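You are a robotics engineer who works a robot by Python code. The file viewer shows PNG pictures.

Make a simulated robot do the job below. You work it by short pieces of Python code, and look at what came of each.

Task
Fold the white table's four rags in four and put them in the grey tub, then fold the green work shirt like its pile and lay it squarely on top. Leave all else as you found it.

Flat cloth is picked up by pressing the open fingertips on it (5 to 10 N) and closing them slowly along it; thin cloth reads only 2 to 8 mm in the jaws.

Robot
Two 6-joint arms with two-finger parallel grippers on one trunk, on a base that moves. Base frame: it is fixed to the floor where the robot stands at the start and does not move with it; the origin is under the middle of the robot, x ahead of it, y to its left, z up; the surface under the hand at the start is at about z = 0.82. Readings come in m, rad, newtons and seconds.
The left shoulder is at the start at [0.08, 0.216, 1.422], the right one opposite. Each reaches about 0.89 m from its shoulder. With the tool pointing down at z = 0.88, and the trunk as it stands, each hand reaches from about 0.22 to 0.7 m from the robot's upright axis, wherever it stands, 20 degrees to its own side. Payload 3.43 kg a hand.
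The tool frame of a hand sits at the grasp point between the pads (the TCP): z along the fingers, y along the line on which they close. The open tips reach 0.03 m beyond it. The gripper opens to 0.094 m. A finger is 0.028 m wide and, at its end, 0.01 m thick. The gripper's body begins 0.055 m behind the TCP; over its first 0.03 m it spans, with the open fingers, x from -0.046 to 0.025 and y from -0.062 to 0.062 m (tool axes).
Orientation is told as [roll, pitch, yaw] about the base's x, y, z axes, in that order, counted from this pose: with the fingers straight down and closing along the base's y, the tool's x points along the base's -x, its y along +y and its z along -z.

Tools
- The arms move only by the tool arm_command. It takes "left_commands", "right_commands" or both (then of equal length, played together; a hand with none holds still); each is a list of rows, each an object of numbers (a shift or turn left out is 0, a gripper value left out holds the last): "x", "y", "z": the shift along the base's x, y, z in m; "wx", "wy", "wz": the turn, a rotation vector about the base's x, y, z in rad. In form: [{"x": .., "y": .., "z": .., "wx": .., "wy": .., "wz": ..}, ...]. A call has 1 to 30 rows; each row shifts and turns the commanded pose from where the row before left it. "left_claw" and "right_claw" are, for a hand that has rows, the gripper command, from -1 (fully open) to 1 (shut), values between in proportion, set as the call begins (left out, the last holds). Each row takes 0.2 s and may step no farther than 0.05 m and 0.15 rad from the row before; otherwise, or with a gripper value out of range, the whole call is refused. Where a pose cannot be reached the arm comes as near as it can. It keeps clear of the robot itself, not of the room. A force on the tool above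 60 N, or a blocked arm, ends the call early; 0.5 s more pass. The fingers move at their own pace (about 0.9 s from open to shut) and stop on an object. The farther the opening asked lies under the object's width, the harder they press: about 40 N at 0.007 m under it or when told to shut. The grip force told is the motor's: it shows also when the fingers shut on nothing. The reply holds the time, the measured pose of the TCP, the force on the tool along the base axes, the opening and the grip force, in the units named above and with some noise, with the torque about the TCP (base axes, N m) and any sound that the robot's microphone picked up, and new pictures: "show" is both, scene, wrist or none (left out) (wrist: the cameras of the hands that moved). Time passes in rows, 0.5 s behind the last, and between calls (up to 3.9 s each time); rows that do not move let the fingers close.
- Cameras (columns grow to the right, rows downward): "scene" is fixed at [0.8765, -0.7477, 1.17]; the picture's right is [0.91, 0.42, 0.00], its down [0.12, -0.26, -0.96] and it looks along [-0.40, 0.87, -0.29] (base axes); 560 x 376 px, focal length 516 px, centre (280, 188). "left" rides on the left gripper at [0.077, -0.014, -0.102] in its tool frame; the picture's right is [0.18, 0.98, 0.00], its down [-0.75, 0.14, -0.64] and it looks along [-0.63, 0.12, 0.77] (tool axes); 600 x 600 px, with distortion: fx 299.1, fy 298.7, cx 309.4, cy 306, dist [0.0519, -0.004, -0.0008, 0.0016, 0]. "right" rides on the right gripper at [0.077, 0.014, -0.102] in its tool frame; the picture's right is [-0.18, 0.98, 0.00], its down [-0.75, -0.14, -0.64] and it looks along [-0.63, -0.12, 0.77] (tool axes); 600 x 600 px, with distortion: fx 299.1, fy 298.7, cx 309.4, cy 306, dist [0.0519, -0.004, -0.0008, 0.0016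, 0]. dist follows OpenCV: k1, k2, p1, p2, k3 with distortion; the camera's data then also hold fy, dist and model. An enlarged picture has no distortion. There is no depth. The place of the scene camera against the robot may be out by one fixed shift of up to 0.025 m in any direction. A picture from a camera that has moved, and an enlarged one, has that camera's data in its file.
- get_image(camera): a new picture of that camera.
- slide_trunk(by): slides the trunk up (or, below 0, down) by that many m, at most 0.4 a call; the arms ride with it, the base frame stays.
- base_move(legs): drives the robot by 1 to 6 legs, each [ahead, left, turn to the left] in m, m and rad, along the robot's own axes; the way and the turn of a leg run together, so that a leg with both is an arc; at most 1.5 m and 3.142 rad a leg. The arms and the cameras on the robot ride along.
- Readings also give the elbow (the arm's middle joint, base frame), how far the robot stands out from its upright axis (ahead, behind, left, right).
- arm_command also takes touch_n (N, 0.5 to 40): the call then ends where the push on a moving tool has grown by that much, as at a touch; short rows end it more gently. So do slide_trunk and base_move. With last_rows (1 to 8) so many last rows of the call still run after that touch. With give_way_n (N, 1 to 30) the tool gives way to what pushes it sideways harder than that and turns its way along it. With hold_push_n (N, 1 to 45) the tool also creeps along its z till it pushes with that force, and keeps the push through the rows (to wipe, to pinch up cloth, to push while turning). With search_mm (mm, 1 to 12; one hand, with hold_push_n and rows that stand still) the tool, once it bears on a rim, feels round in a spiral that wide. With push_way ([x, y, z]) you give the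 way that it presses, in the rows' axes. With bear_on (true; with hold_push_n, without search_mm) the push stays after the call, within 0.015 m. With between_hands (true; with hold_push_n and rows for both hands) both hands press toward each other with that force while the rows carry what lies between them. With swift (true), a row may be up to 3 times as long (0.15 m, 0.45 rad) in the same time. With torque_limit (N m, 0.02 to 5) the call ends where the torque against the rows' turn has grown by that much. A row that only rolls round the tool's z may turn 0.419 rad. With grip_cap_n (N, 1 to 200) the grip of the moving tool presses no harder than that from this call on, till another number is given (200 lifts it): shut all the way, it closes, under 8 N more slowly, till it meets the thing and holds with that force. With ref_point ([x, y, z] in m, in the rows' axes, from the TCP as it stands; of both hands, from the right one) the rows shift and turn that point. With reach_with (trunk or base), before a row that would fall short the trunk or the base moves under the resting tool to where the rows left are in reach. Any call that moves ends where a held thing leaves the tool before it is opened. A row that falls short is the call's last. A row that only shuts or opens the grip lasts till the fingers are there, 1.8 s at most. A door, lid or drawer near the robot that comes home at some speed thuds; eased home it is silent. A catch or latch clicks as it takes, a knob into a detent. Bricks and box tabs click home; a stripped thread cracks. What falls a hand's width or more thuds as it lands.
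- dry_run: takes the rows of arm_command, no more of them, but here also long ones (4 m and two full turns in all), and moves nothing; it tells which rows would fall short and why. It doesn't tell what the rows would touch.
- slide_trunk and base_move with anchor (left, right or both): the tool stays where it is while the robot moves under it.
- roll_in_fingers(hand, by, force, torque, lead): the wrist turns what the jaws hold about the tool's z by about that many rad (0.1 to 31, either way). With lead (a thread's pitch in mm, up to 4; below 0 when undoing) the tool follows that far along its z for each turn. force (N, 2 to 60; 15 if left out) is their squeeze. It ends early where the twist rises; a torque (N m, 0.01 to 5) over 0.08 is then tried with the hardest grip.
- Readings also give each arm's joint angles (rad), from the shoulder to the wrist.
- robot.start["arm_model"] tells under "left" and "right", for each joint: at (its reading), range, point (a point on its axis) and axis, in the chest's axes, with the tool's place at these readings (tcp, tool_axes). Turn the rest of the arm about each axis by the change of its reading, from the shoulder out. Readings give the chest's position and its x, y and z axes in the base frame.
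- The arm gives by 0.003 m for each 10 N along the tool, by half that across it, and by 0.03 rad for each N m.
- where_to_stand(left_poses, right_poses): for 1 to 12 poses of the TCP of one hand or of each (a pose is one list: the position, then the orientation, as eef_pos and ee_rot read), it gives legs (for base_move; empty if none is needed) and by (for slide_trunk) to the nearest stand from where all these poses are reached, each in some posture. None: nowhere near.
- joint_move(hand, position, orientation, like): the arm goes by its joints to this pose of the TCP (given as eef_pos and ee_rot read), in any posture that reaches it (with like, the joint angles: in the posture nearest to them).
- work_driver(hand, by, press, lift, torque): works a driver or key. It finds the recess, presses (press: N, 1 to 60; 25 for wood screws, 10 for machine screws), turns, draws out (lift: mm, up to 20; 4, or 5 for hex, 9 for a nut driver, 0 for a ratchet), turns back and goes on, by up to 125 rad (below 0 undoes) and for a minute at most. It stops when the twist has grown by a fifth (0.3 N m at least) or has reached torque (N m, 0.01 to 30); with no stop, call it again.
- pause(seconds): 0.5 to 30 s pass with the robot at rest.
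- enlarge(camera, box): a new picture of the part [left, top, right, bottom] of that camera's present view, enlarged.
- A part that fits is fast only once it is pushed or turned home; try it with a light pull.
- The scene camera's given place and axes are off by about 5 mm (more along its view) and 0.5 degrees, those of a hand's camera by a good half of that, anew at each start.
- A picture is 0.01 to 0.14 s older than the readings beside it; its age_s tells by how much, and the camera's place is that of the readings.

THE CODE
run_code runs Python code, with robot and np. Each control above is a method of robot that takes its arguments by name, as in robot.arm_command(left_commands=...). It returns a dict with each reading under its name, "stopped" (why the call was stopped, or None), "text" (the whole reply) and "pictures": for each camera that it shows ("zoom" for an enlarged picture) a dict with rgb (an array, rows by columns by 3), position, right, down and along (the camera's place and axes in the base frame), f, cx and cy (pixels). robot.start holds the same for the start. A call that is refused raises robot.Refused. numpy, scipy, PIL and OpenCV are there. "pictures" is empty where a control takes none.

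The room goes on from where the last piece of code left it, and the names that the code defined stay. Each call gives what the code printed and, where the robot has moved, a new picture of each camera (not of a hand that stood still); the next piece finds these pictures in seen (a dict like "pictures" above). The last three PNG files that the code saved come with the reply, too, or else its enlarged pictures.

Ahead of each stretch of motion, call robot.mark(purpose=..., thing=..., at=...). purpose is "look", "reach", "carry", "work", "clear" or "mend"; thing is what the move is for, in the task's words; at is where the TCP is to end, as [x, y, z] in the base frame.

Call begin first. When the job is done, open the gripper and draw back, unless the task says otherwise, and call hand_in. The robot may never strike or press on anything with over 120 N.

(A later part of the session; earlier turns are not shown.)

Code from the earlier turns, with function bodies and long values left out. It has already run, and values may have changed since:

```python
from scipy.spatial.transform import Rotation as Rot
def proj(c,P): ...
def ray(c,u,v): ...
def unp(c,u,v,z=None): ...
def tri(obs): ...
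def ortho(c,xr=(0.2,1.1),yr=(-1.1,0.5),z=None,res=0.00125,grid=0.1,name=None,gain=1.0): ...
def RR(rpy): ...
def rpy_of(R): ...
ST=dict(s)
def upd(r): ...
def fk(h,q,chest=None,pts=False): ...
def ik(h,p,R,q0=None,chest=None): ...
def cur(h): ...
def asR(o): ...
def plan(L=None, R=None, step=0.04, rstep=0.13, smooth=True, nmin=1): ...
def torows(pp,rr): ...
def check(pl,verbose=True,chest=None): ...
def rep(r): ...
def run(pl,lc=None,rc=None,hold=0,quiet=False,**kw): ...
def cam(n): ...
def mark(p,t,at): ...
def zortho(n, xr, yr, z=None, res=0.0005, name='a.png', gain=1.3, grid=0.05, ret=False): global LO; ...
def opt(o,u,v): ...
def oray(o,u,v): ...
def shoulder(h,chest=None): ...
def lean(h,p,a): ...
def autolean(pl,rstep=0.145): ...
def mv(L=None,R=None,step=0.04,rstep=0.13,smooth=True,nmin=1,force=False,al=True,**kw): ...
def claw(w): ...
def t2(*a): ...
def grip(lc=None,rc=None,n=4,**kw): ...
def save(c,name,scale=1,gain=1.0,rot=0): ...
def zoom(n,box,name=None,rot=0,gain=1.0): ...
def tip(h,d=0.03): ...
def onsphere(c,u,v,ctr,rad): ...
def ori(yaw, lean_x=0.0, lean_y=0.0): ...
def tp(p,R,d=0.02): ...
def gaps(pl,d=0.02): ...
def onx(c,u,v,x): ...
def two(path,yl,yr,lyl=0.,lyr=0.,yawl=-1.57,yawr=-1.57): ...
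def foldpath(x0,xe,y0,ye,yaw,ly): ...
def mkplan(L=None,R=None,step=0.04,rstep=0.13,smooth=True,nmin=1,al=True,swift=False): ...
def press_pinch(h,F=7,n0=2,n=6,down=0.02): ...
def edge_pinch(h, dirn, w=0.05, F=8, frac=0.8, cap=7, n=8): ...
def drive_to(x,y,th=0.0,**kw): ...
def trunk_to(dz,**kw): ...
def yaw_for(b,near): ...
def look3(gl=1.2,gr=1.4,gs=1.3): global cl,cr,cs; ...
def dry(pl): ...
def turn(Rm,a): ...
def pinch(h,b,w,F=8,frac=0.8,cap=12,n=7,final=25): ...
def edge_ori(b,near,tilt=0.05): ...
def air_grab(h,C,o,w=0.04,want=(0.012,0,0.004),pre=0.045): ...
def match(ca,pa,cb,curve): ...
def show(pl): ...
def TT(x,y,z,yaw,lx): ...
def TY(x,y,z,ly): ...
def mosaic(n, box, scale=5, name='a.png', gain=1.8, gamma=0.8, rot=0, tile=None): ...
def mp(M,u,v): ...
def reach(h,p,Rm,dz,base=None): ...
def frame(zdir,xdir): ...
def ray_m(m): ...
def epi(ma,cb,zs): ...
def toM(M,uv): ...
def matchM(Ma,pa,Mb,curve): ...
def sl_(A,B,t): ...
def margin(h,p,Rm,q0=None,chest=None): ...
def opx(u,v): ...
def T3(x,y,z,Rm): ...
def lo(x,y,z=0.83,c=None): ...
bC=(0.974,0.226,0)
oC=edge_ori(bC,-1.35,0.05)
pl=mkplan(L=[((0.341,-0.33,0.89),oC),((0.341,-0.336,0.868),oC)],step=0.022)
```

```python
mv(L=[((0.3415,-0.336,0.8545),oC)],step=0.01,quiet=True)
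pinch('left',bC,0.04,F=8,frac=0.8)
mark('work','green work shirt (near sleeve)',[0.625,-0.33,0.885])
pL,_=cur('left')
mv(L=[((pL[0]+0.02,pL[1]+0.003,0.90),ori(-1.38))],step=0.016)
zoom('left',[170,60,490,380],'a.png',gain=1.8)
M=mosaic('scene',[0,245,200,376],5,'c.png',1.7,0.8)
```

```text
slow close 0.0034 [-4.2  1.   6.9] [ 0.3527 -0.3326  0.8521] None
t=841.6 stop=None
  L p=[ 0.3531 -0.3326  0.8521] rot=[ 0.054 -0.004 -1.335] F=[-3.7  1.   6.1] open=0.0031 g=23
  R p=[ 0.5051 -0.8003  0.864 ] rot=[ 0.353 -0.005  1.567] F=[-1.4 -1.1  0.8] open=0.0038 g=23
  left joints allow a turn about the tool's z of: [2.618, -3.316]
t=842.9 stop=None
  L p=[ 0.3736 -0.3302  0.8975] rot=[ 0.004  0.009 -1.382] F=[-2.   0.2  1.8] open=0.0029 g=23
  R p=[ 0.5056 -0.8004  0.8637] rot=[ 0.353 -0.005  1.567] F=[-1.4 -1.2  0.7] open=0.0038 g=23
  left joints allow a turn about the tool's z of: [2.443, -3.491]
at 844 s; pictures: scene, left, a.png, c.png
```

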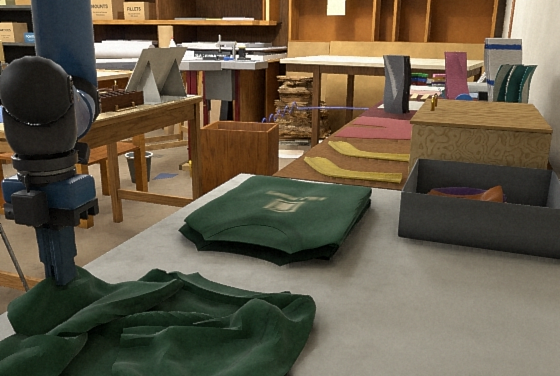

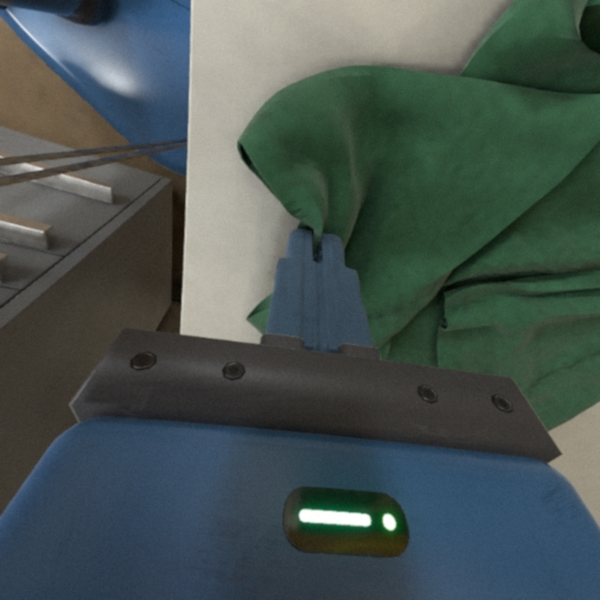

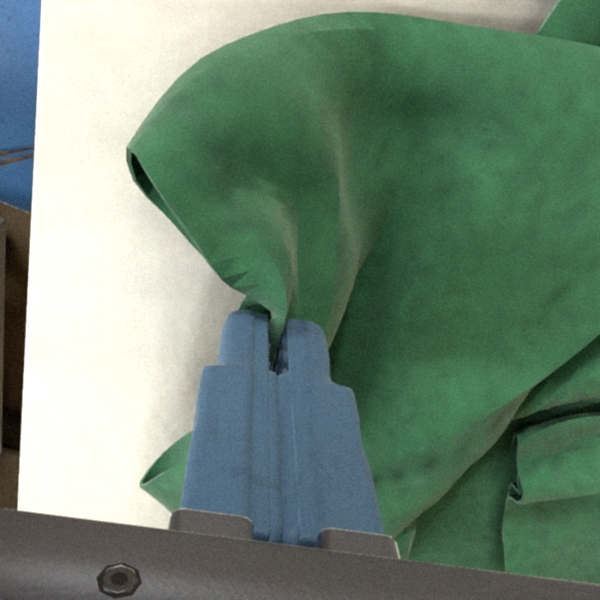

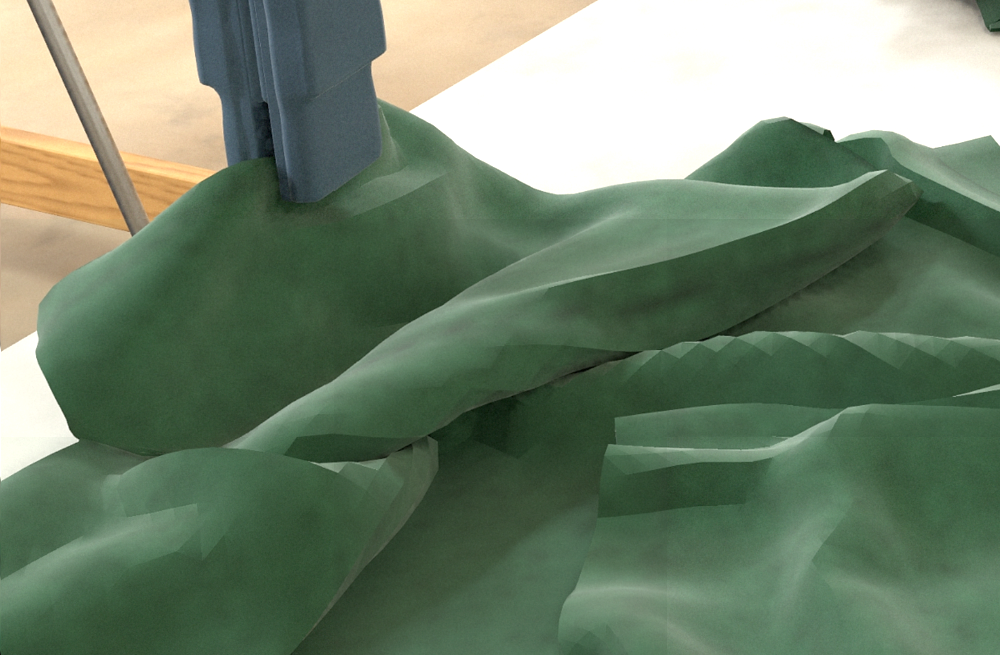

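```python
pl=mkplan(L=[((0.43,-0.325,0.945),ori(-1.5)),((0.51,-0.322,0.95),ori(-1.6,-0.03)),((0.575,-0.32,0.925),ori(-1.65,-0.18))],step=0.025)
print(check(pl),dry(pl));run(pl)
zortho('left',(0.34,0.72),(-0.54,-0.14),0.835,0.0005,'a.png',1.9,0.02)
M=mosaic('scene',[0,215,330,376],3.4,'c.png',1.7,0.8)
```

```text
left rows 9 worst 0.0000 m 0.000 rad at 8 max joint step 0.18 q [-0.5   0.5   0.    1.23  0.09 -1.89 -1.13]
every row is in reach
True True
t=850.1 stop=None
  L p=[ 0.5756 -0.3192  0.9253] rot=[-0.18  -0.024 -1.648] F=[-0.9  1.1  2.9] open=0.0028 g=22
  R p=[ 0.5061 -0.8003  0.8633] rot=[ 0.354 -0.005  1.567] F=[-1.5 -1.4  0.7] open=0.0038 g=23
  left joints allow a turn about the tool's z of: [1.745, -4.014]
at 851 s; pictures: scene, left, a.png, c.png
```

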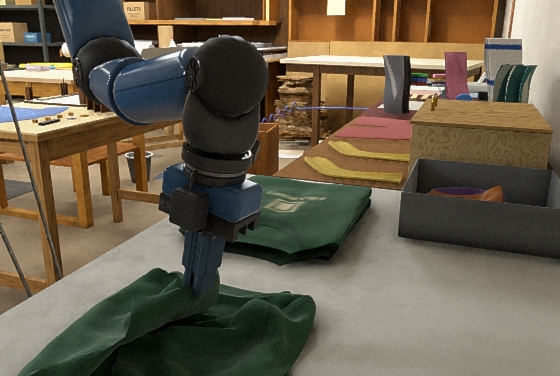

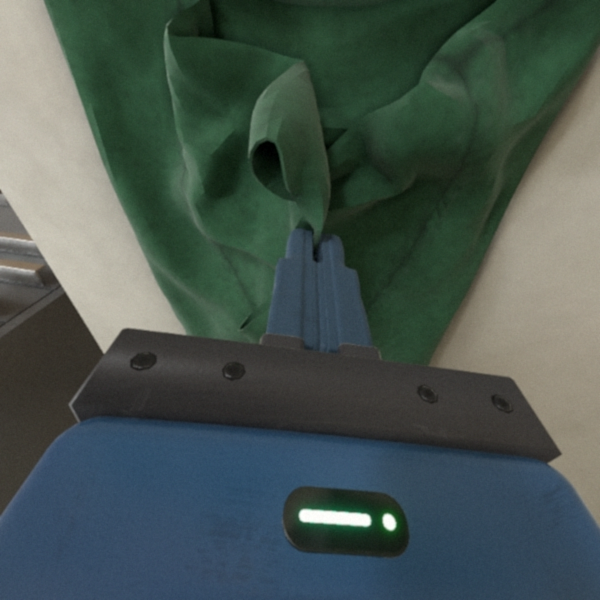

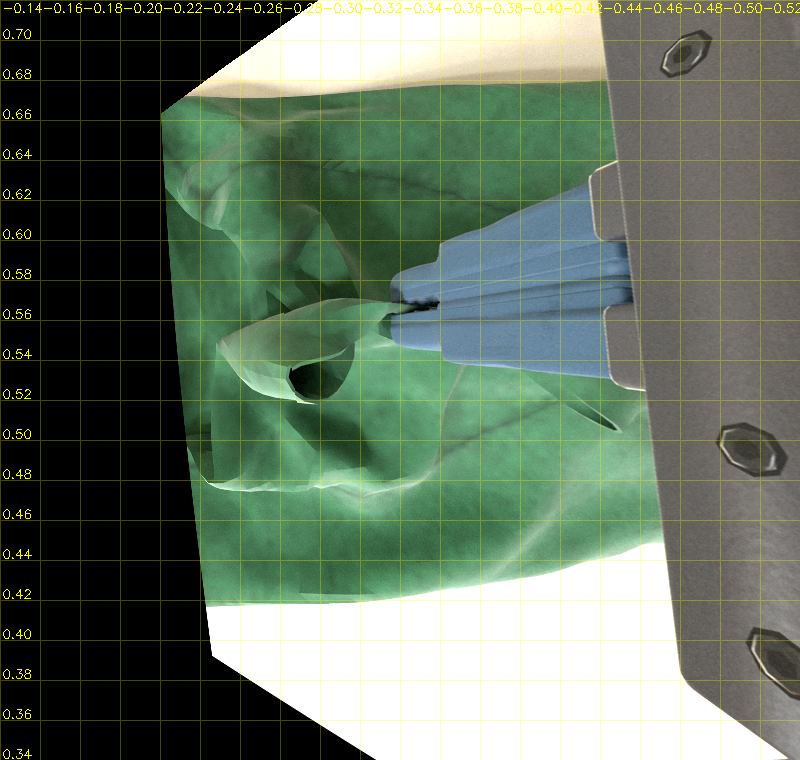

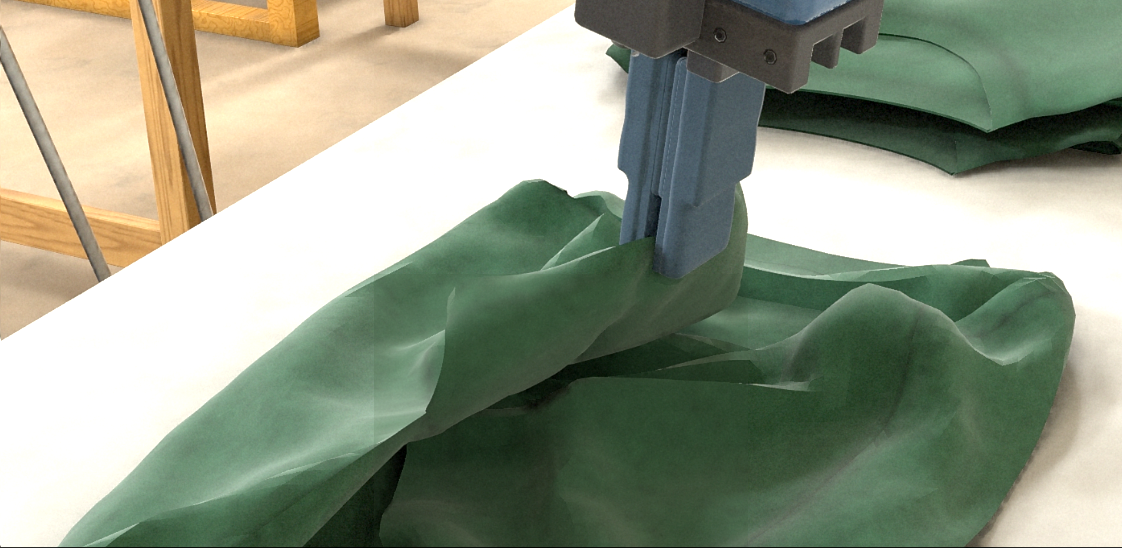

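```python
pl=mkplan(L=[T3(0.562,-0.345,0.872,ori(-1.75,-0.25)),T3(0.556,-0.36,0.846,ori(-1.85,-0.35))],step=0.014,rstep=0.06)
print(check(pl),dry(pl));run(pl)
zortho('left',(0.34,0.72),(-0.58,-0.18),0.835,0.0005,'a.png',1.9,0.02)
M=mosaic('scene',[0,215,330,376],3.4,'c.png',1.7,0.8)
zortho('right',(0.34,0.66),(-0.88,-0.50),0.826,0.0005,'b.png',2.2,0.02)
```

```text
left rows 5 worst 0.0000 m 0.000 rad at 2 max joint step 0.16 q [-0.54  0.69  0.    0.71  0.18 -1.71 -1.31]
every row is in reach
True True
t=852.2 stop=None
  L p=[ 0.5663 -0.3605  0.8741] rot=[-0.337 -0.089 -1.838] F=[-0.5  1.   0. ] open=0.0028 g=22
  R p=[ 0.5055 -0.8003  0.8637] rot=[ 0.353 -0.005  1.567] F=[-1.1 -1.4  0.8] open=0.0038 g=23
  left joints allow a turn about the tool's z of: [1.571, -4.189]
at 852 s; pictures: scene, left, a.png, c.png, b.png
```

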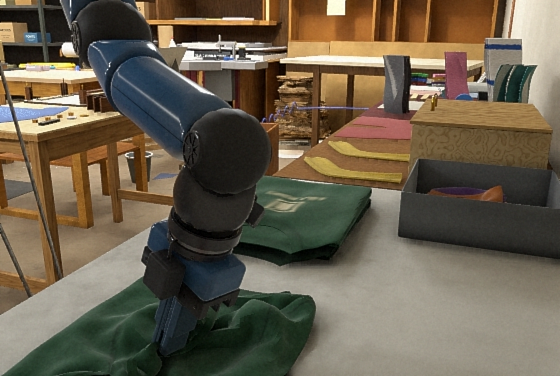

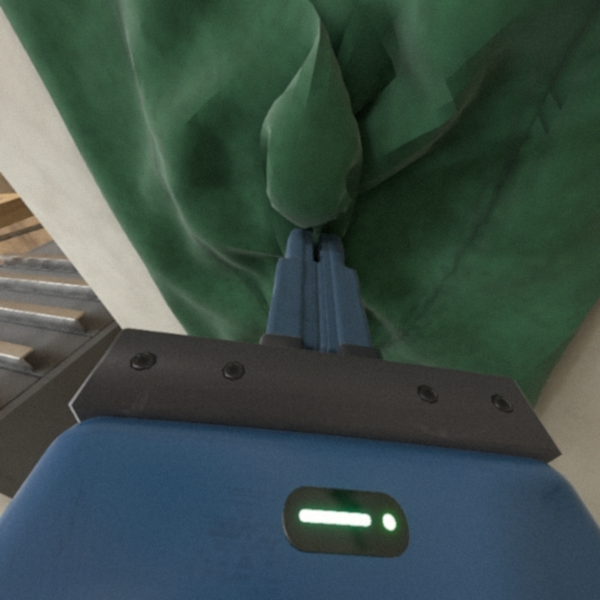

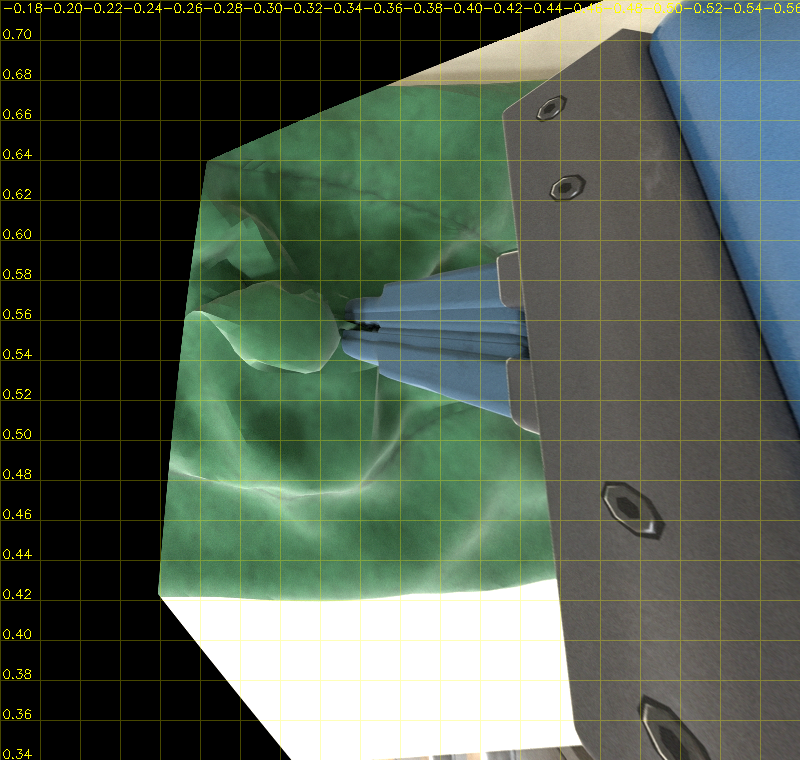

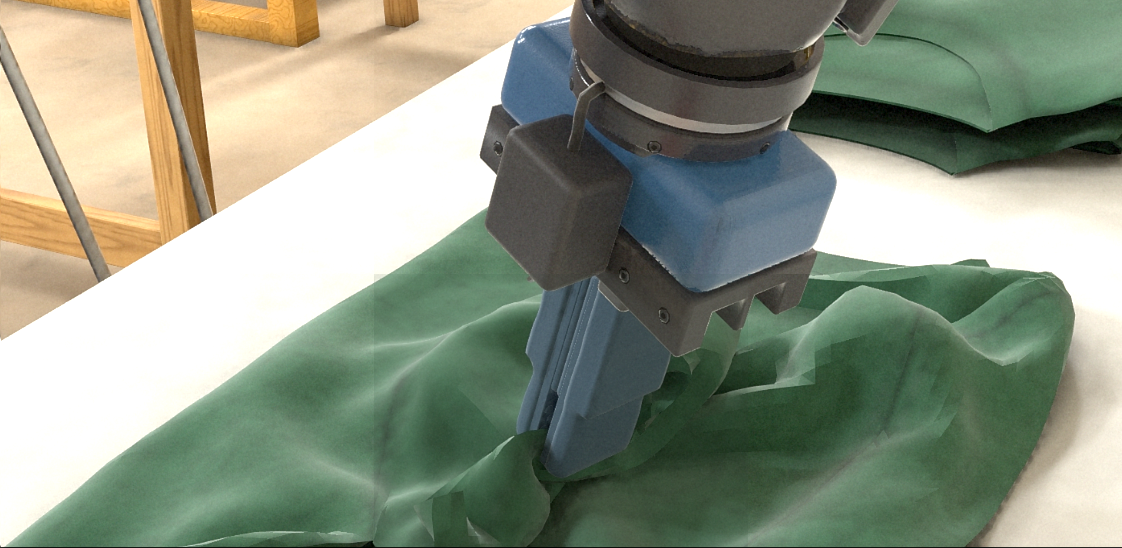

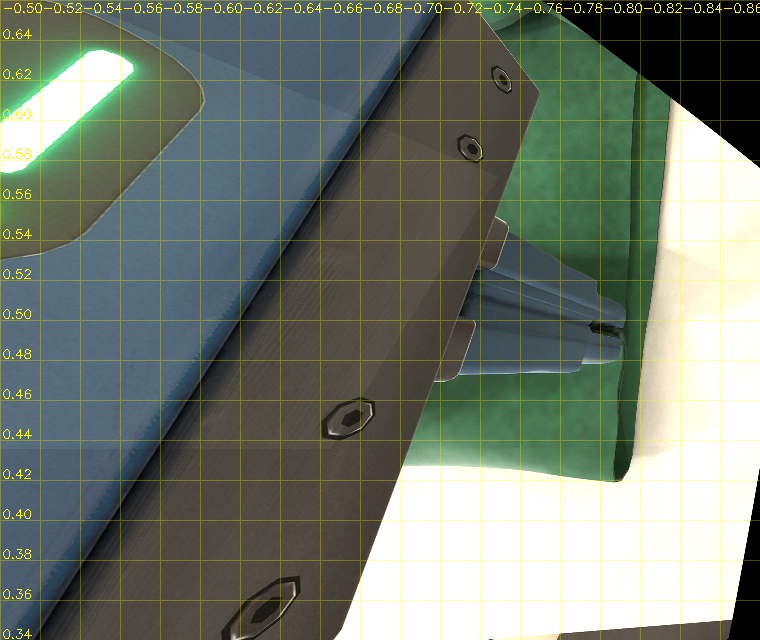

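```python
mark('clear','green work shirt',[0.58,-0.33,1.02])
pL,RL=cur('left');pR,RRt=cur('right')
r=upd(robot.arm_command(left_commands=[{'x':-0.006,'z':-0.002},{'x':-0.004,'z':-0.002}]))
r=upd(robot.arm_command(left_commands=[{'x':0.},{'x':0.005},{'x':0.005},{'x':0.005}],right_commands=[{'x':0.},{'x':0.004},{'x':0.004},{'x':0.004}],left_claw=claw(0.036),right_claw=claw(0.03)));rep(r)
pL,RL=cur('left');pR,RRt=cur('right')
pl=mkplan(L=[(pL+[0.028,0,0.03],ori(-1.8,-0.2)),((0.60,-0.33,0.96),ori(-1.7,-0.05)),((0.57,-0.24,1.03),ori(-1.57,0.08))],R=[(pR+[0.025,0,0.03],ori(1.57,-0.28)),((0.545,-0.80,0.95),ori(1.57,-0.08)),((0.54,-0.78,1.02),ori(1.57,0.05))],step=0.03)
print(check(pl),dry(pl));run(pl)
zortho('left',(0.34,0.74),(-0.60,-0.13),0.835,0.0005,'a.png',1.9,0.02)
zortho('right',(0.34,0.74),(-0.88,-0.45),0.828,0.0005,'b.png',2.2,0.02)
M=mosaic('scene',[0,235,330,376],3.4,'c.png',1.7,0.8)
```

```text
t=854.9 stop=None
  L p=[ 0.5705 -0.3599  0.8703] rot=[-0.339 -0.087 -1.838] F=[-2.5 -0.5  0.1] open=0.0358 g=0
  R p=[ 0.5172 -0.8007  0.8639] rot=[ 0.353 -0.005  1.567] F=[-1.4 -1.5  0.6] open=0.0298 g=0
  left joints allow a turn about the tool's z of: [1.571, -4.189]
  right joints allow a turn about the tool's z of: [5.061, -0.698]
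left rows 8 worst 0.0000 m 0.000 rad at 5 max joint step 0.21 q [-0.4   0.26  0.    1.95 -0.04 -1.97 -1.18]
right rows 8 worst 0.0000 m 0.000 rad at 8 max joint step 0.15 q [ 0.64  0.35  0.    1.79  0.03 -1.98 -2.19]
every row is in reach
True True
t=857.7 stop=None
  L p=[ 0.5703 -0.2399  1.0299] rot=[ 0.225 -0.065 -1.573] F=[-1.1  1.2  1.1] open=0.0358 g=0
  R p=[ 0.5401 -0.7798  1.0203] rot=[-0.147  0.073  1.571] F=[-1.1 -0.7 -0.2] open=0.0298 g=0
  left joints allow a turn about the tool's z of: [1.745, -4.189]
  right joints allow a turn about the tool's z of: [5.061, -0.698]
at 858 s; pictures: scene, right, left, a.png, b.png, c.png
```

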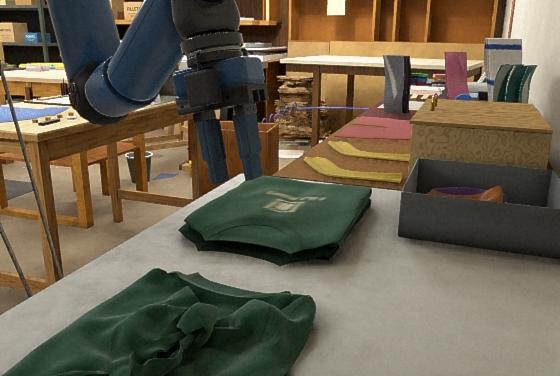

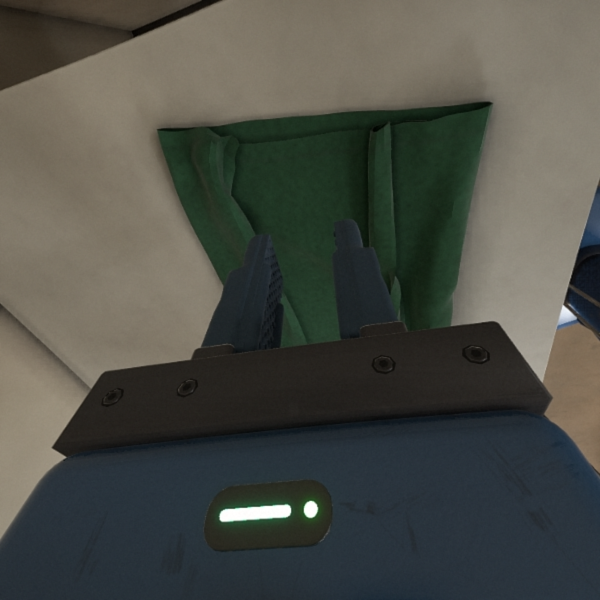

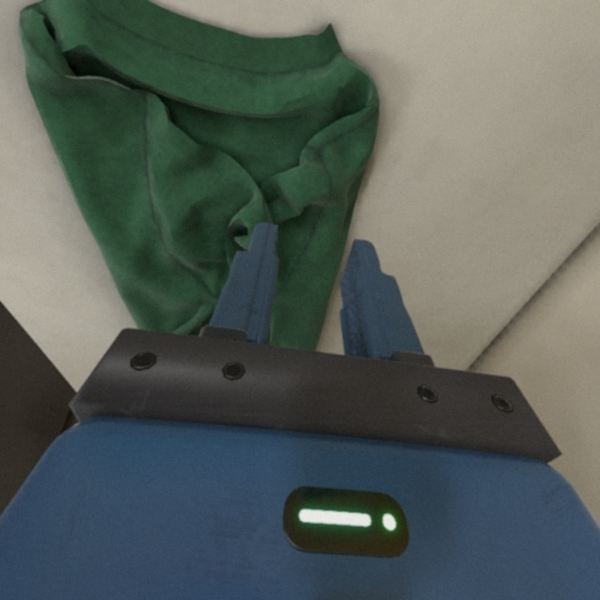

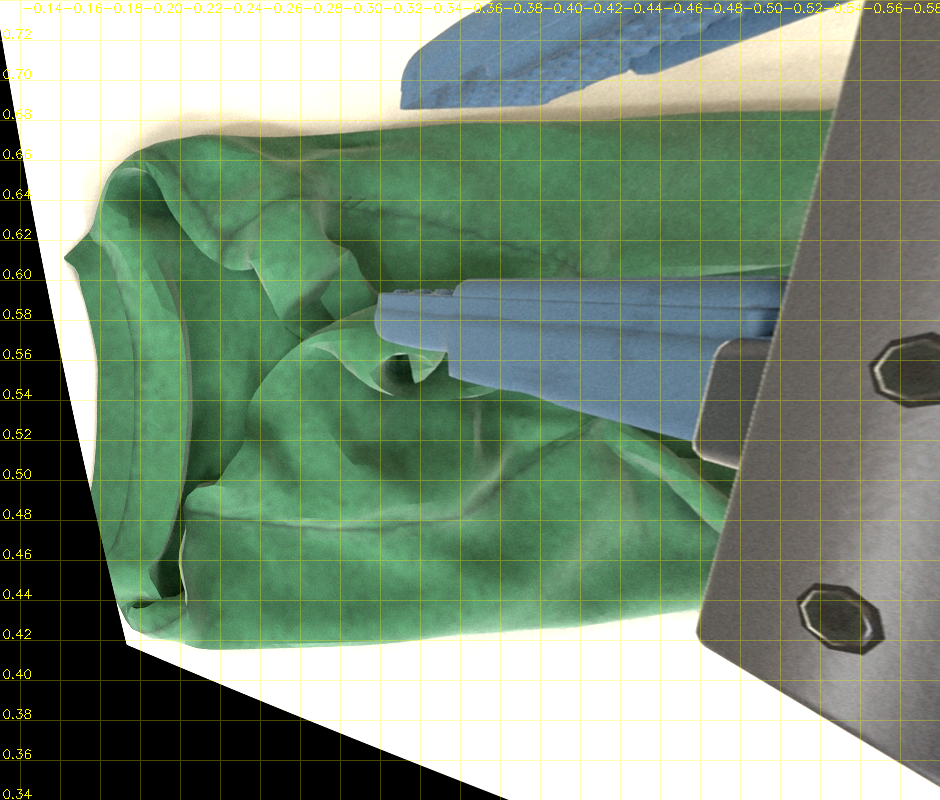

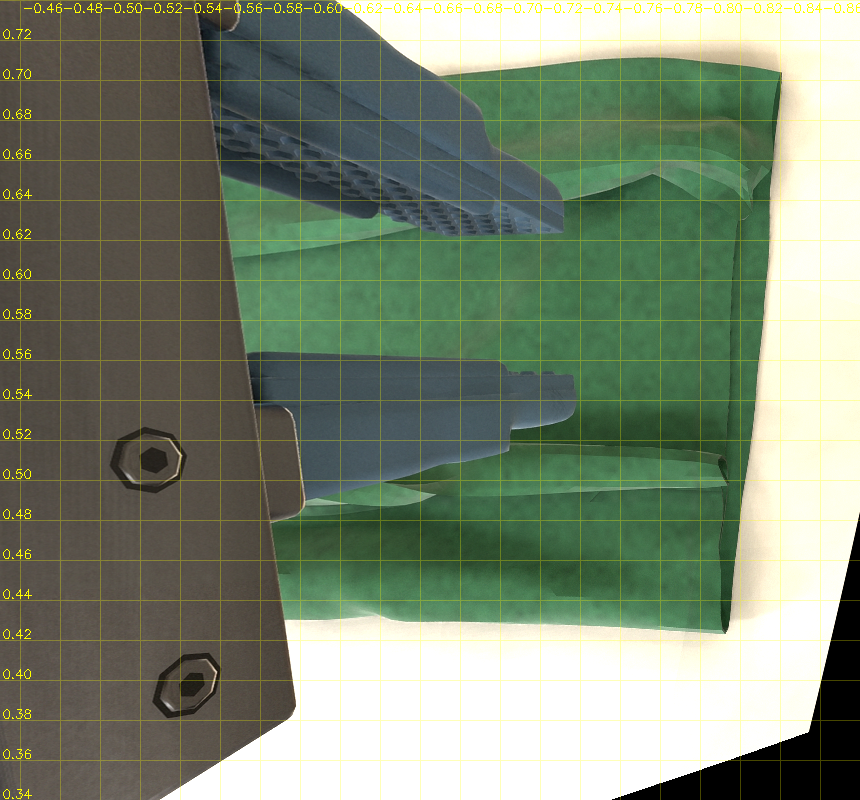

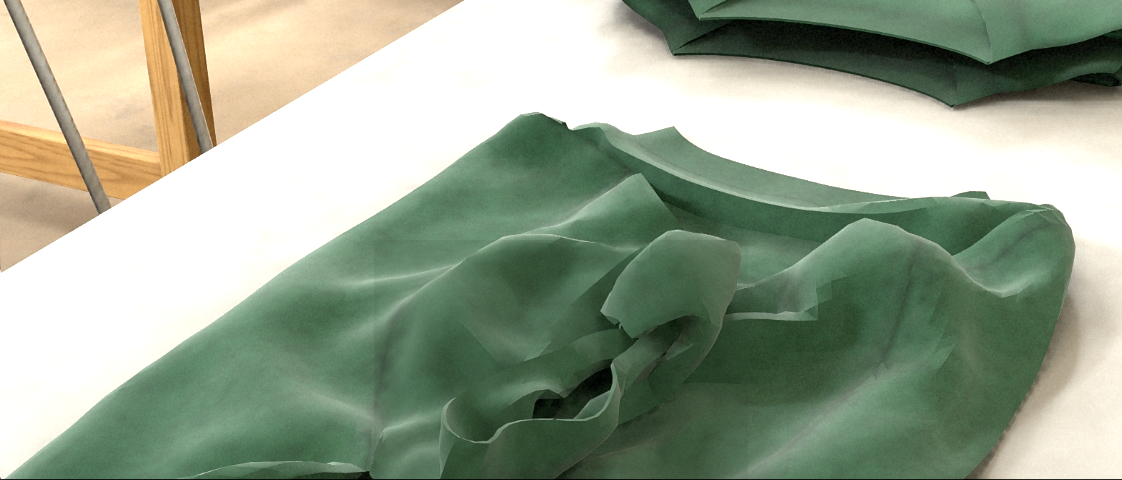

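```python
def rz(a): return Rot.from_rotvec([0,0,a]).as_matrix()
def virt(B,dz,p,Rm):
    bx,by,bt=ST['robot x, y, heading'];A=rz(bt-B[2])
    p2=A@(np.array(p,float)-[B[0],B[1],0])+[bx,by,0];p2[2]+=ST['chest position'][2]-(1.4219+dz)
    return p2,A@asR(Rm)
def unvirt(B,dz,p):
    bx,by,bt=ST['robot x, y, heading'];A=rz(B[2]-bt)
    p2=A@(np.array(p,float)-[bx,by,0])+[B[0],B[1],0];p2[2]-=ST['chest position'][2]-(1.4219+dz);return p2
def segd(a,b,c,d):
    t=np.linspace(0,1,25)[:,None];return np.linalg.norm((a+t*(b-a))[:,None]-(c+t*(d-c))[None],axis=2).min()
def trial(B,dz,Lp,Rp,v=True):
    S={};ok=True;txt=''
    for h,(p,o) in (('left',Lp),('right',Rp)):
        p2,R2=virt(B,dz,p,o);q0=np.array([0,0.3,0,1.5,0,-1.7,0.]);q,e,er=ik(h,p2,R2,q0)
        t,_,P=fk(h,q,pts=True);S[h]=[P[1],P[3],P[5],t];ok&=(e<0.002 and er<0.02)
        txt+=' %s q=%s e=%.3f/%.2f elb=%s'%(h[0],q[[0,1,3,4,5,6]].round(2).tolist(),e,er,unvirt(B,dz,P[3]).round(2).tolist())
    d=min(segd(S['left'][i],S['left'][i+1],S['right'][j],S['right'][j+1]) for i in range(3) for j in range(3))
    if v: print(B,dz,'OK ' if ok else 'NO ','clear %.3f'%d,txt)
    return ok,d
print([np.round(x,3) for x in fk('left',np.array(ST['left_joint angles']),pts=True)[2]],ST['left_elbow'])
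og=edge_ori((0,-1,0),0,0.05)
print('grasp')
for B in [(0.07,0.0,-0.6),(0.07,0.04,-0.6),(0.07,-0.04,-0.6),(0.07,0.0,-0.45),(0.07,0.0,-0.75)]:
    for dz in (0.0,0.04): trial(B,dz,((0.65,-0.2,0.855),og),((0.437,-0.2,0.855),og))
print('high')
for dz in (0.0,0.04,0.085):
    trial((0.07,0.0,-0.6),dz,((0.64,-0.07,1.12),ori(0,0.3,-0.4)),((0.427,-0.07,1.12),ori(0,0.4,-0.4)))
print('lay')
for B in [(0.08,-0.27,-0.6),(0.08,-0.27,-0.45),(0.08,-0.2,-0.6)]:
    for dz in (-0.04,-0.1): trial(B,dz,((0.65,-0.52,0.87),ori(0,0,0.45)),((0.437,-0.52,0.87),ori(0,0,0.45)))
```

```text
[array([ 0.149, -0.069,  1.513]), array([ 0.149, -0.069,  1.411]), array([ 0.175, -0.08 ,  1.306]), array([ 0.268, -0.119,  1.071]), array([ 0.364, -0.159,  1.101]), array([ 0.524, -0.227,  1.229]), array([ 0.54 , -0.231,  1.161])] [0.268, -0.119, 1.071]
grasp
(0.07, 0.0, -0.6) 0.0 OK  clear 0.139  l q=[-0.09, 0.46, 1.05, 0.04, -1.48, 0.69] e=0.000/0.00 elb=[0.41, 0.01, 1.11] r q=[-0.67, 0.19, 1.46, -0.05, -1.65, 0.07] e=0.000/0.00 elb=[0.12, -0.21, 1.07]
(0.07, 0.0, -0.6) 0.04 OK  clear 0.146  l q=[-0.09, 0.5, 0.86, 0.04, -1.33, 0.68] e=0.000/0.00 elb=[0.42, 0.0, 1.16] r q=[-0.67, 0.2, 1.31, -0.05, -1.52, 0.08] e=0.000/0.00 elb=[0.12, -0.21, 1.11]
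(0.07, 0.04, -0.6) 0.0 OK  clear 0.150  l q=[-0.15, 0.57, 0.88, 0.04, -1.41, 0.74] e=0.000/0.00 elb=[0.42, 0.02, 1.14] r q=[-0.58, 0.19, 1.46, -0.05, -1.65, -0.03] e=0.000/0.00 elb=[0.12, -0.18, 1.07]
(0.07, 0.04, -0.6) 0.04 OK  clear 0.159  l q=[-0.15, 0.64, 0.62, 0.04, -1.22, 0.74] e=0.000/0.00 elb=[0.44, 0.01, 1.19] r q=[-0.58, 0.2, 1.32, -0.05, -1.52, -0.02] e=0.000/0.00 elb=[0.12, -0.18, 1.11]
(0.07, -0.04, -0.6) 0.0 OK  clear 0.127  l q=[-0.03, 0.38, 1.19, 0.04, -1.53, 0.63] e=0.000/0.00 elb=[0.39, -0.0, 1.1] r q=[-0.77, 0.2, 1.44, -0.05, -1.65, 0.16] e=0.000/0.00 elb=[0.12, -0.24, 1.07]
(0.07, -0.04, -0.6) 0.04 OK  clear 0.133  l q=[-0.03, 0.4, 1.02, 0.04, -1.39, 0.62] e=0.000/0.00 elb=[0.4, -0.01, 1.14] r q=[-0.77, 0.22, 1.29, -0.05, -1.52, 0.17] e=0.000/0.00 elb=[0.13, -0.24, 1.12]
(0.07, 0.0, -0.45) 0.0 OK  clear 0.144  l q=[-0.25, 0.6, 0.82, 0.04, -1.39, 0.7] e=0.000/0.00 elb=[0.41, 0.01, 1.14] r q=[-0.54, 0.1, 1.58, -0.05, -1.68, 0.09] e=0.000/0.00 elb=[0.12, -0.22, 1.06]
(0.07, 0.0, -0.45) 0.04 OK  clear 0.157  l q=[-0.25, 0.69, 0.51, 0.04, -1.18, 0.69] e=0.000/0.00 elb=[0.43, -0.01, 1.21] r q=[-0.54, 0.1, 1.44, -0.05, -1.55, 0.1] e=0.000/0.00 elb=[0.12, -0.22, 1.11]
(0.07, 0.0, -0.75) 0.0 OK  clear 0.133  l q=[0.08, 0.35, 1.23, 0.04, -1.55, 0.67] e=0.000/0.00 elb=[0.4, 0.01, 1.09] r q=[-0.79, 0.28, 1.33, -0.05, -1.61, 0.04] e=0.000/0.00 elb=[0.12, -0.2, 1.08]
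(0.07, 0.0, -0.75) 0.04 OK  clear 0.138  l q=[0.08, 0.38, 1.06, 0.04, -1.41, 0.66] e=0.000/0.00 elb=[0.41, 0.0, 1.14] r q=[-0.79, 0.3, 1.17, -0.05, -1.48, 0.05] e=0.000/0.00 elb=[0.12, -0.2, 1.13]
high
(0.07, 0.0, -0.6) 0.0 NO  clear 0.117  l q=[0.23, 0.23, 2.23, 0.28, -2.01, 0.55] e=0.000/0.00 elb=[0.37, 0.09, 1.08] r q=[-1.2, 0.28, 2.05, -0.67, -2.01, 0.19] e=0.012/0.10 elb=[0.13, -0.14, 1.08]
(0.07, 0.0, -0.6) 0.04 NO  clear 0.111  l q=[0.23, 0.15, 2.18, 0.27, -1.88, 0.51] e=0.000/0.00 elb=[0.34, 0.1, 1.11] r q=[-1.2, 0.26, 1.98, -0.63, -2.01, 0.25] e=0.003/0.02 elb=[0.12, -0.15, 1.12]
(0.07, 0.0, -0.6) 0.085 OK  clear 0.104  l q=[0.23, 0.08, 2.1, 0.26, -1.74, 0.47] e=0.000/0.00 elb=[0.32, 0.11, 1.15] r q=[-1.2, 0.22, 1.89, -0.6, -1.93, 0.33] e=0.000/0.00 elb=[0.11, -0.16, 1.16]
lay
(0.08, -0.27, -0.6) -0.04 NO  clear 0.177  l q=[-0.29, 0.98, 0.22, -0.28, -1.53, 0.95] e=0.004/0.02 elb=[0.47, -0.38, 1.21] r q=[-0.32, 0.21, 1.54, 0.45, -1.85, -0.18] e=0.000/0.00 elb=[0.13, -0.52, 1.03]
(0.08, -0.27, -0.6) -0.1 OK  clear 0.166  l q=[-0.29, 0.84, 0.68, -0.29, -1.87, 0.86] e=0.000/0.00 elb=[0.45, -0.36, 1.11] r q=[-0.32, 0.23, 1.7, 0.48, -2.01, -0.09] e=0.001/0.01 elb=[0.14, -0.52, 0.98]
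(0.08, -0.27, -0.45) -0.04 NO  clear 0.176  l q=[-0.44, 0.99, 0.22, -0.27, -1.47, 0.94] e=0.019/0.10 elb=[0.45, -0.36, 1.22] r q=[-0.16, 0.11, 1.66, 0.45, -1.88, -0.17] e=0.000/0.00 elb=[0.13, -0.52, 1.03]
(0.08, -0.27, -0.45) -0.1 NO  clear 0.178  l q=[-0.44, 1.08, 0.22, -0.28, -1.61, 0.92] e=0.007/0.03 elb=[0.46, -0.37, 1.18] r q=[-0.16, 0.13, 1.83, 0.49, -2.01, -0.08] e=0.004/0.03 elb=[0.14, -0.52, 0.97]
(0.08, -0.2, -0.6) -0.04 NO  clear 0.182  l q=[-0.36, 1.01, 0.22, -0.25, -1.46, 1.0] e=0.029/0.14 elb=[0.46, -0.33, 1.22] r q=[-0.17, 0.28, 1.45, 0.43, -1.89, -0.33] e=0.000/0.00 elb=[0.15, -0.48, 1.04]
(0.08, -0.2, -0.6) -0.1 NO  clear 0.185  l q=[-0.36, 1.09, 0.22, -0.25, -1.59, 0.98] e=0.016/0.08 elb=[0.46, -0.34, 1.19] r q=[-0.17, 0.28, 1.61, 0.47, -2.01, -0.25] e=0.006/0.04 elb=[0.15, -0.48, 0.98]
at 858 s; pictures: none, as the robot has not moved
```

```python
cs=cam('scene')
for p in [(25,143),(197,98),(0,150)]: print(p,[unp(cs,*p,z).round(2).tolist() for z in (0.72,0.8,0.9)])
for p in [(118,222),(88,226),(200,196)]: print('floor',p,unp(cs,*p,0.0).round(2))
B1=(0.07,0.06,-0.6)
trial(B1,0.0,((0.65,-0.2,0.855),og),((0.437,-0.2,0.855),og))
for z,y in ((1.08,-0.07),(1.12,-0.07),(1.08,-0.2),(1.05,-0.24)):
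  for dz in (0.0,0.06):
    for lx,ly in ((0.3,-0.3),(0.45,-0.2)):
        print(z,y,lx,ly,end=' ');trial(B1,dz,((0.64,y,z),ori(0,lx,ly)),((0.427,y,z),ori(0,lx+0.1,ly+0.1)))
```

```text
(25, 143) [[-0.98, 0.73, 0.72], [-0.65, 0.47, 0.8], [-0.24, 0.14, 0.9]]
(197, 98) [[-1.18, 2.3, 0.72], [-0.81, 1.76, 0.8], [-0.36, 1.08, 0.9]]
(0, 150) [[-0.96, 0.59, 0.72], [-0.63, 0.36, 0.8], [-0.23, 0.06, 0.9]]
floor (118, 222) [-1.36  1.62  0.  ]
floor (88, 226) [-1.49  1.49  0.  ]
floor (200, 196) [-1.19  2.3   0.  ]
(0.07, 0.06, -0.6) 0.0 OK  clear 0.155  l q=[-0.18, 0.63, 0.76, 0.04, -1.36, 0.77] e=0.000/0.00 elb=[0.43, 0.02, 1.15] r q=[-0.53, 0.19, 1.46, -0.05, -1.64, -0.07] e=0.000/0.00 elb=[0.12, -0.17, 1.07]
1.08 -0.07 0.3 -0.3 (0.07, 0.06, -0.6) 0.0 OK  clear 0.137  l q=[0.03, 0.25, 2.07, 0.09, -1.9, 0.62] e=0.000/0.00 elb=[0.36, 0.13, 1.08] r q=[-0.97, 0.18, 2.15, -0.36, -2.0, 0.17] e=0.000/0.00 elb=[0.11, -0.12, 1.07]
1.08 -0.07 0.45 -0.2 (0.07, 0.06, -0.6) 0.0 OK  clear 0.129  l q=[-0.06, 0.21, 2.1, -0.12, -1.82, 0.6] e=0.000/0.00 elb=[0.35, 0.13, 1.07] r q=[-0.94, 0.09, 2.24, -0.28, -1.82, 0.21] e=0.000/0.00 elb=[0.08, -0.14, 1.06]
1.08 -0.07 0.3 -0.3 (0.07, 0.06, -0.6) 0.06 OK  clear 0.138  l q=[0.03, 0.16, 1.97, 0.09, -1.71, 0.6] e=0.000/0.00 elb=[0.34, 0.15, 1.13] r q=[-0.97, 0.09, 2.05, -0.34, -1.82, 0.24] e=0.000/0.00 elb=[0.08, -0.13, 1.12]
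1.08 -0.07 0.45 -0.2 (0.07, 0.06, -0.6) 0.06 OK  clear 0.136  l q=[-0.06, 0.12, 2.0, -0.11, -1.64, 0.62] e=0.000/0.00 elb=[0.32, 0.15, 1.13] r q=[-0.94, -0.01, 2.13, -0.27, -1.62, 0.26] e=0.000/0.00 elb=[0.05, -0.15, 1.12]
1.12 -0.07 0.3 -0.3 (0.07, 0.06, -0.6) 0.0 NO  clear 0.138  l q=[0.03, 0.31, 2.12, 0.1, -2.01, 0.63] e=0.001/0.01 elb=[0.38, 0.12, 1.09] r q=[-0.98, 0.21, 2.22, -0.38, -2.01, 0.13] e=0.009/0.08 elb=[0.12, -0.12, 1.07]
1.12 -0.07 0.45 -0.2 (0.07, 0.06, -0.6) 0.0 OK  clear 0.124  l q=[-0.06, 0.28, 2.15, -0.12, -1.95, 0.58] e=0.000/0.00 elb=[0.37, 0.11, 1.08] r q=[-0.94, 0.17, 2.29, -0.29, -1.95, 0.17] e=0.000/0.00 elb=[0.1, -0.13, 1.07]
1.12 -0.07 0.3 -0.3 (0.07, 0.06, -0.6) 0.06 OK  clear 0.137  l q=[0.03, 0.21, 2.04, 0.09, -1.84, 0.61] e=0.000/0.00 elb=[0.35, 0.13, 1.14] r q=[-0.97, 0.15, 2.12, -0.35, -1.94, 0.19] e=0.000/0.00 elb=[0.1, -0.13, 1.13]
1.12 -0.07 0.45 -0.2 (0.07, 0.06, -0.6) 0.06 OK  clear 0.132  l q=[-0.06, 0.18, 2.07, -0.11, -1.76, 0.61] e=0.000/0.00 elb=[0.34, 0.13, 1.13] r q=[-0.94, 0.05, 2.2, -0.27, -1.75, 0.23] e=0.000/0.00 elb=[0.07, -0.14, 1.12]
1.08 -0.2 0.3 -0.3 (0.07, 0.06, -0.6) 0.0 OK  clear 0.169  l q=[-0.21, 0.44, 1.76, -0.01, -1.78, 0.8] e=0.000/0.00 elb=[0.39, 0.06, 1.11] r q=[-0.6, 0.13, 2.23, -0.21, -1.94, -0.12] e=0.000/0.00 elb=[0.1, -0.16, 1.07]
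1.08 -0.2 0.45 -0.2 (0.07, 0.06, -0.6) 0.0 OK  clear 0.160  l q=[-0.28, 0.42, 1.77, -0.22, -1.74, 0.8] e=0.000/0.00 elb=[0.37, 0.06, 1.11] r q=[-0.53, 0.04, 2.29, -0.06, -1.78, -0.1] e=0.000/0.00 elb=[0.07, -0.16, 1.06]
1.08 -0.2 0.3 -0.3 (0.07, 0.06, -0.6) 0.06 OK  clear 0.173  l q=[-0.21, 0.37, 1.67, -0.01, -1.61, 0.8] e=0.000/0.00 elb=[0.37, 0.08, 1.16] r q=[-0.6, 0.03, 2.12, -0.2, -1.75, -0.07] e=0.000/0.00 elb=[0.06, -0.16, 1.12]
1.08 -0.2 0.45 -0.2 (0.07, 0.06, -0.6) 0.06 OK  clear 0.167  l q=[-0.28, 0.35, 1.67, -0.21, -1.58, 0.83] e=0.000/0.00 elb=[0.36, 0.07, 1.15] r q=[-0.53, -0.06, 2.18, -0.06, -1.57, -0.08] e=0.000/0.00 elb=[0.03, -0.16, 1.12]
1.05 -0.24 0.3 -0.3 (0.07, 0.06, -0.6) 0.0 OK  clear 0.179  l q=[-0.26, 0.48, 1.59, -0.03, -1.65, 0.85] e=0.000/0.00 elb=[0.39, 0.04, 1.12] r q=[-0.48, 0.08, 2.17, -0.15, -1.82, -0.19] e=0.000/0.00 elb=[0.08, -0.17, 1.06]
1.05 -0.24 0.45 -0.2 (0.07, 0.06, -0.6) 0.0 OK  clear 0.171  l q=[-0.33, 0.46, 1.59, -0.23, -1.62, 0.87] e=0.000/0.00 elb=[0.37, 0.04, 1.11] r q=[-0.41, 0.0, 2.23, 0.01, -1.67, -0.19] e=0.000/0.00 elb=[0.05, -0.17, 1.06]
1.05 -0.24 0.3 -0.3 (0.07, 0.06, -0.6) 0.06 OK  clear 0.182  l q=[-0.26, 0.43, 1.48, -0.03, -1.48, 0.86] e=0.000/0.00 elb=[0.38, 0.06, 1.17] r q=[-0.48, 0.0, 2.05, -0.15, -1.63, -0.16] e=0.000/0.00 elb=[0.05, -0.17, 1.12]
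1.05 -0.24 0.45 -0.2 (0.07, 0.06, -0.6) 0.06 OK  clear 0.177  l q=[-0.33, 0.42, 1.48, -0.24, -1.46, 0.91] e=0.000/0.00 elb=[0.36, 0.05, 1.17] r q=[-0.41, -0.07, 2.1, 0.01, -1.47, -0.19] e=0.000/0.00 elb=[0.02, -0.16, 1.12]
at 858 s; pictures: none, as the robot has not moved
```

```python
def arc_to(x,y,th,**kw):
    bx,by,bt=ST['robot x, y, heading'];d=rz(-bt)[:2,:2]@np.array([x-bx,y-by]);t=th-bt
    if abs(t)>1e-3:
        k=(t/2)/np.tan(t/2);d=np.array([[k,t/2],[-t/2,k]])@d
    r=upd(robot.base_move(legs=[[float(d[0]),float(d[1]),float(t)]],**kw));rep(r);print('  base',r['robot x, y, heading'],r['chest position']);return r
B1=(0.07,0.05,-0.6);dzn=ST['chest position'][2]-1.4219
Lv=virt(B1,dzn,(0.645,-0.195,0.97),ori(0,0.03));Rv=virt(B1,dzn,(0.43,-0.195,0.97),ori(0,0.06))
print(Lv[0],Rv[0])
mark('reach','green work shirt (both shoulders)',[0.65,-0.2,0.855])
pl=mkplan(L=[((0.63,-0.2,1.01),ori(-0.5,0.1)),Lv],R=[((0.51,-0.55,1.01),ori(1.1,0.1)),Rv],step=0.04)
print(check(pl),dry(pl))
```

```text
[ 0.68443524 -0.16279964  0.97      ] [ 0.50735308 -0.28472957  0.97      ]
left rows 17 worst 0.0000 m 0.000 rad at 17 max joint step 0.12 q [-0.18  0.56  0.    1.29 -0.02 -1.83  0.78]
right rows 17 worst 0.0000 m 0.000 rad at 5 max joint step 0.14 q [-0.54  0.19  0.    1.85  0.   -1.99 -0.06]
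every row is in reach
True True
at 858 s; pictures: scene
```

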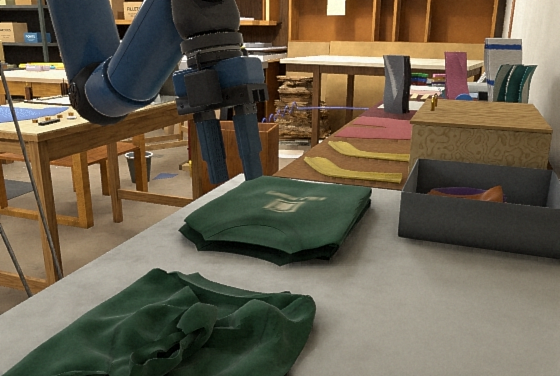

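```python
pl=mkplan(L=[((0.63,-0.2,1.01),ori(-0.5,0.1))],R=[((0.51,-0.56,1.02),ori(1.1,0.1))],step=0.04)
run(pl,lc=claw(0.06),rc=claw(0.06),quiet=True)
zortho('right',(0.36,0.76),(-0.72,-0.25),0.832,0.0005,'b.png',2.2,0.02)
zortho('left',(0.46,0.76),(-0.5,-0.12),0.835,0.0005,'a.png',1.9,0.02)
```

```text
at 861 s; pictures: scene, right, left, b.png, a.png
```

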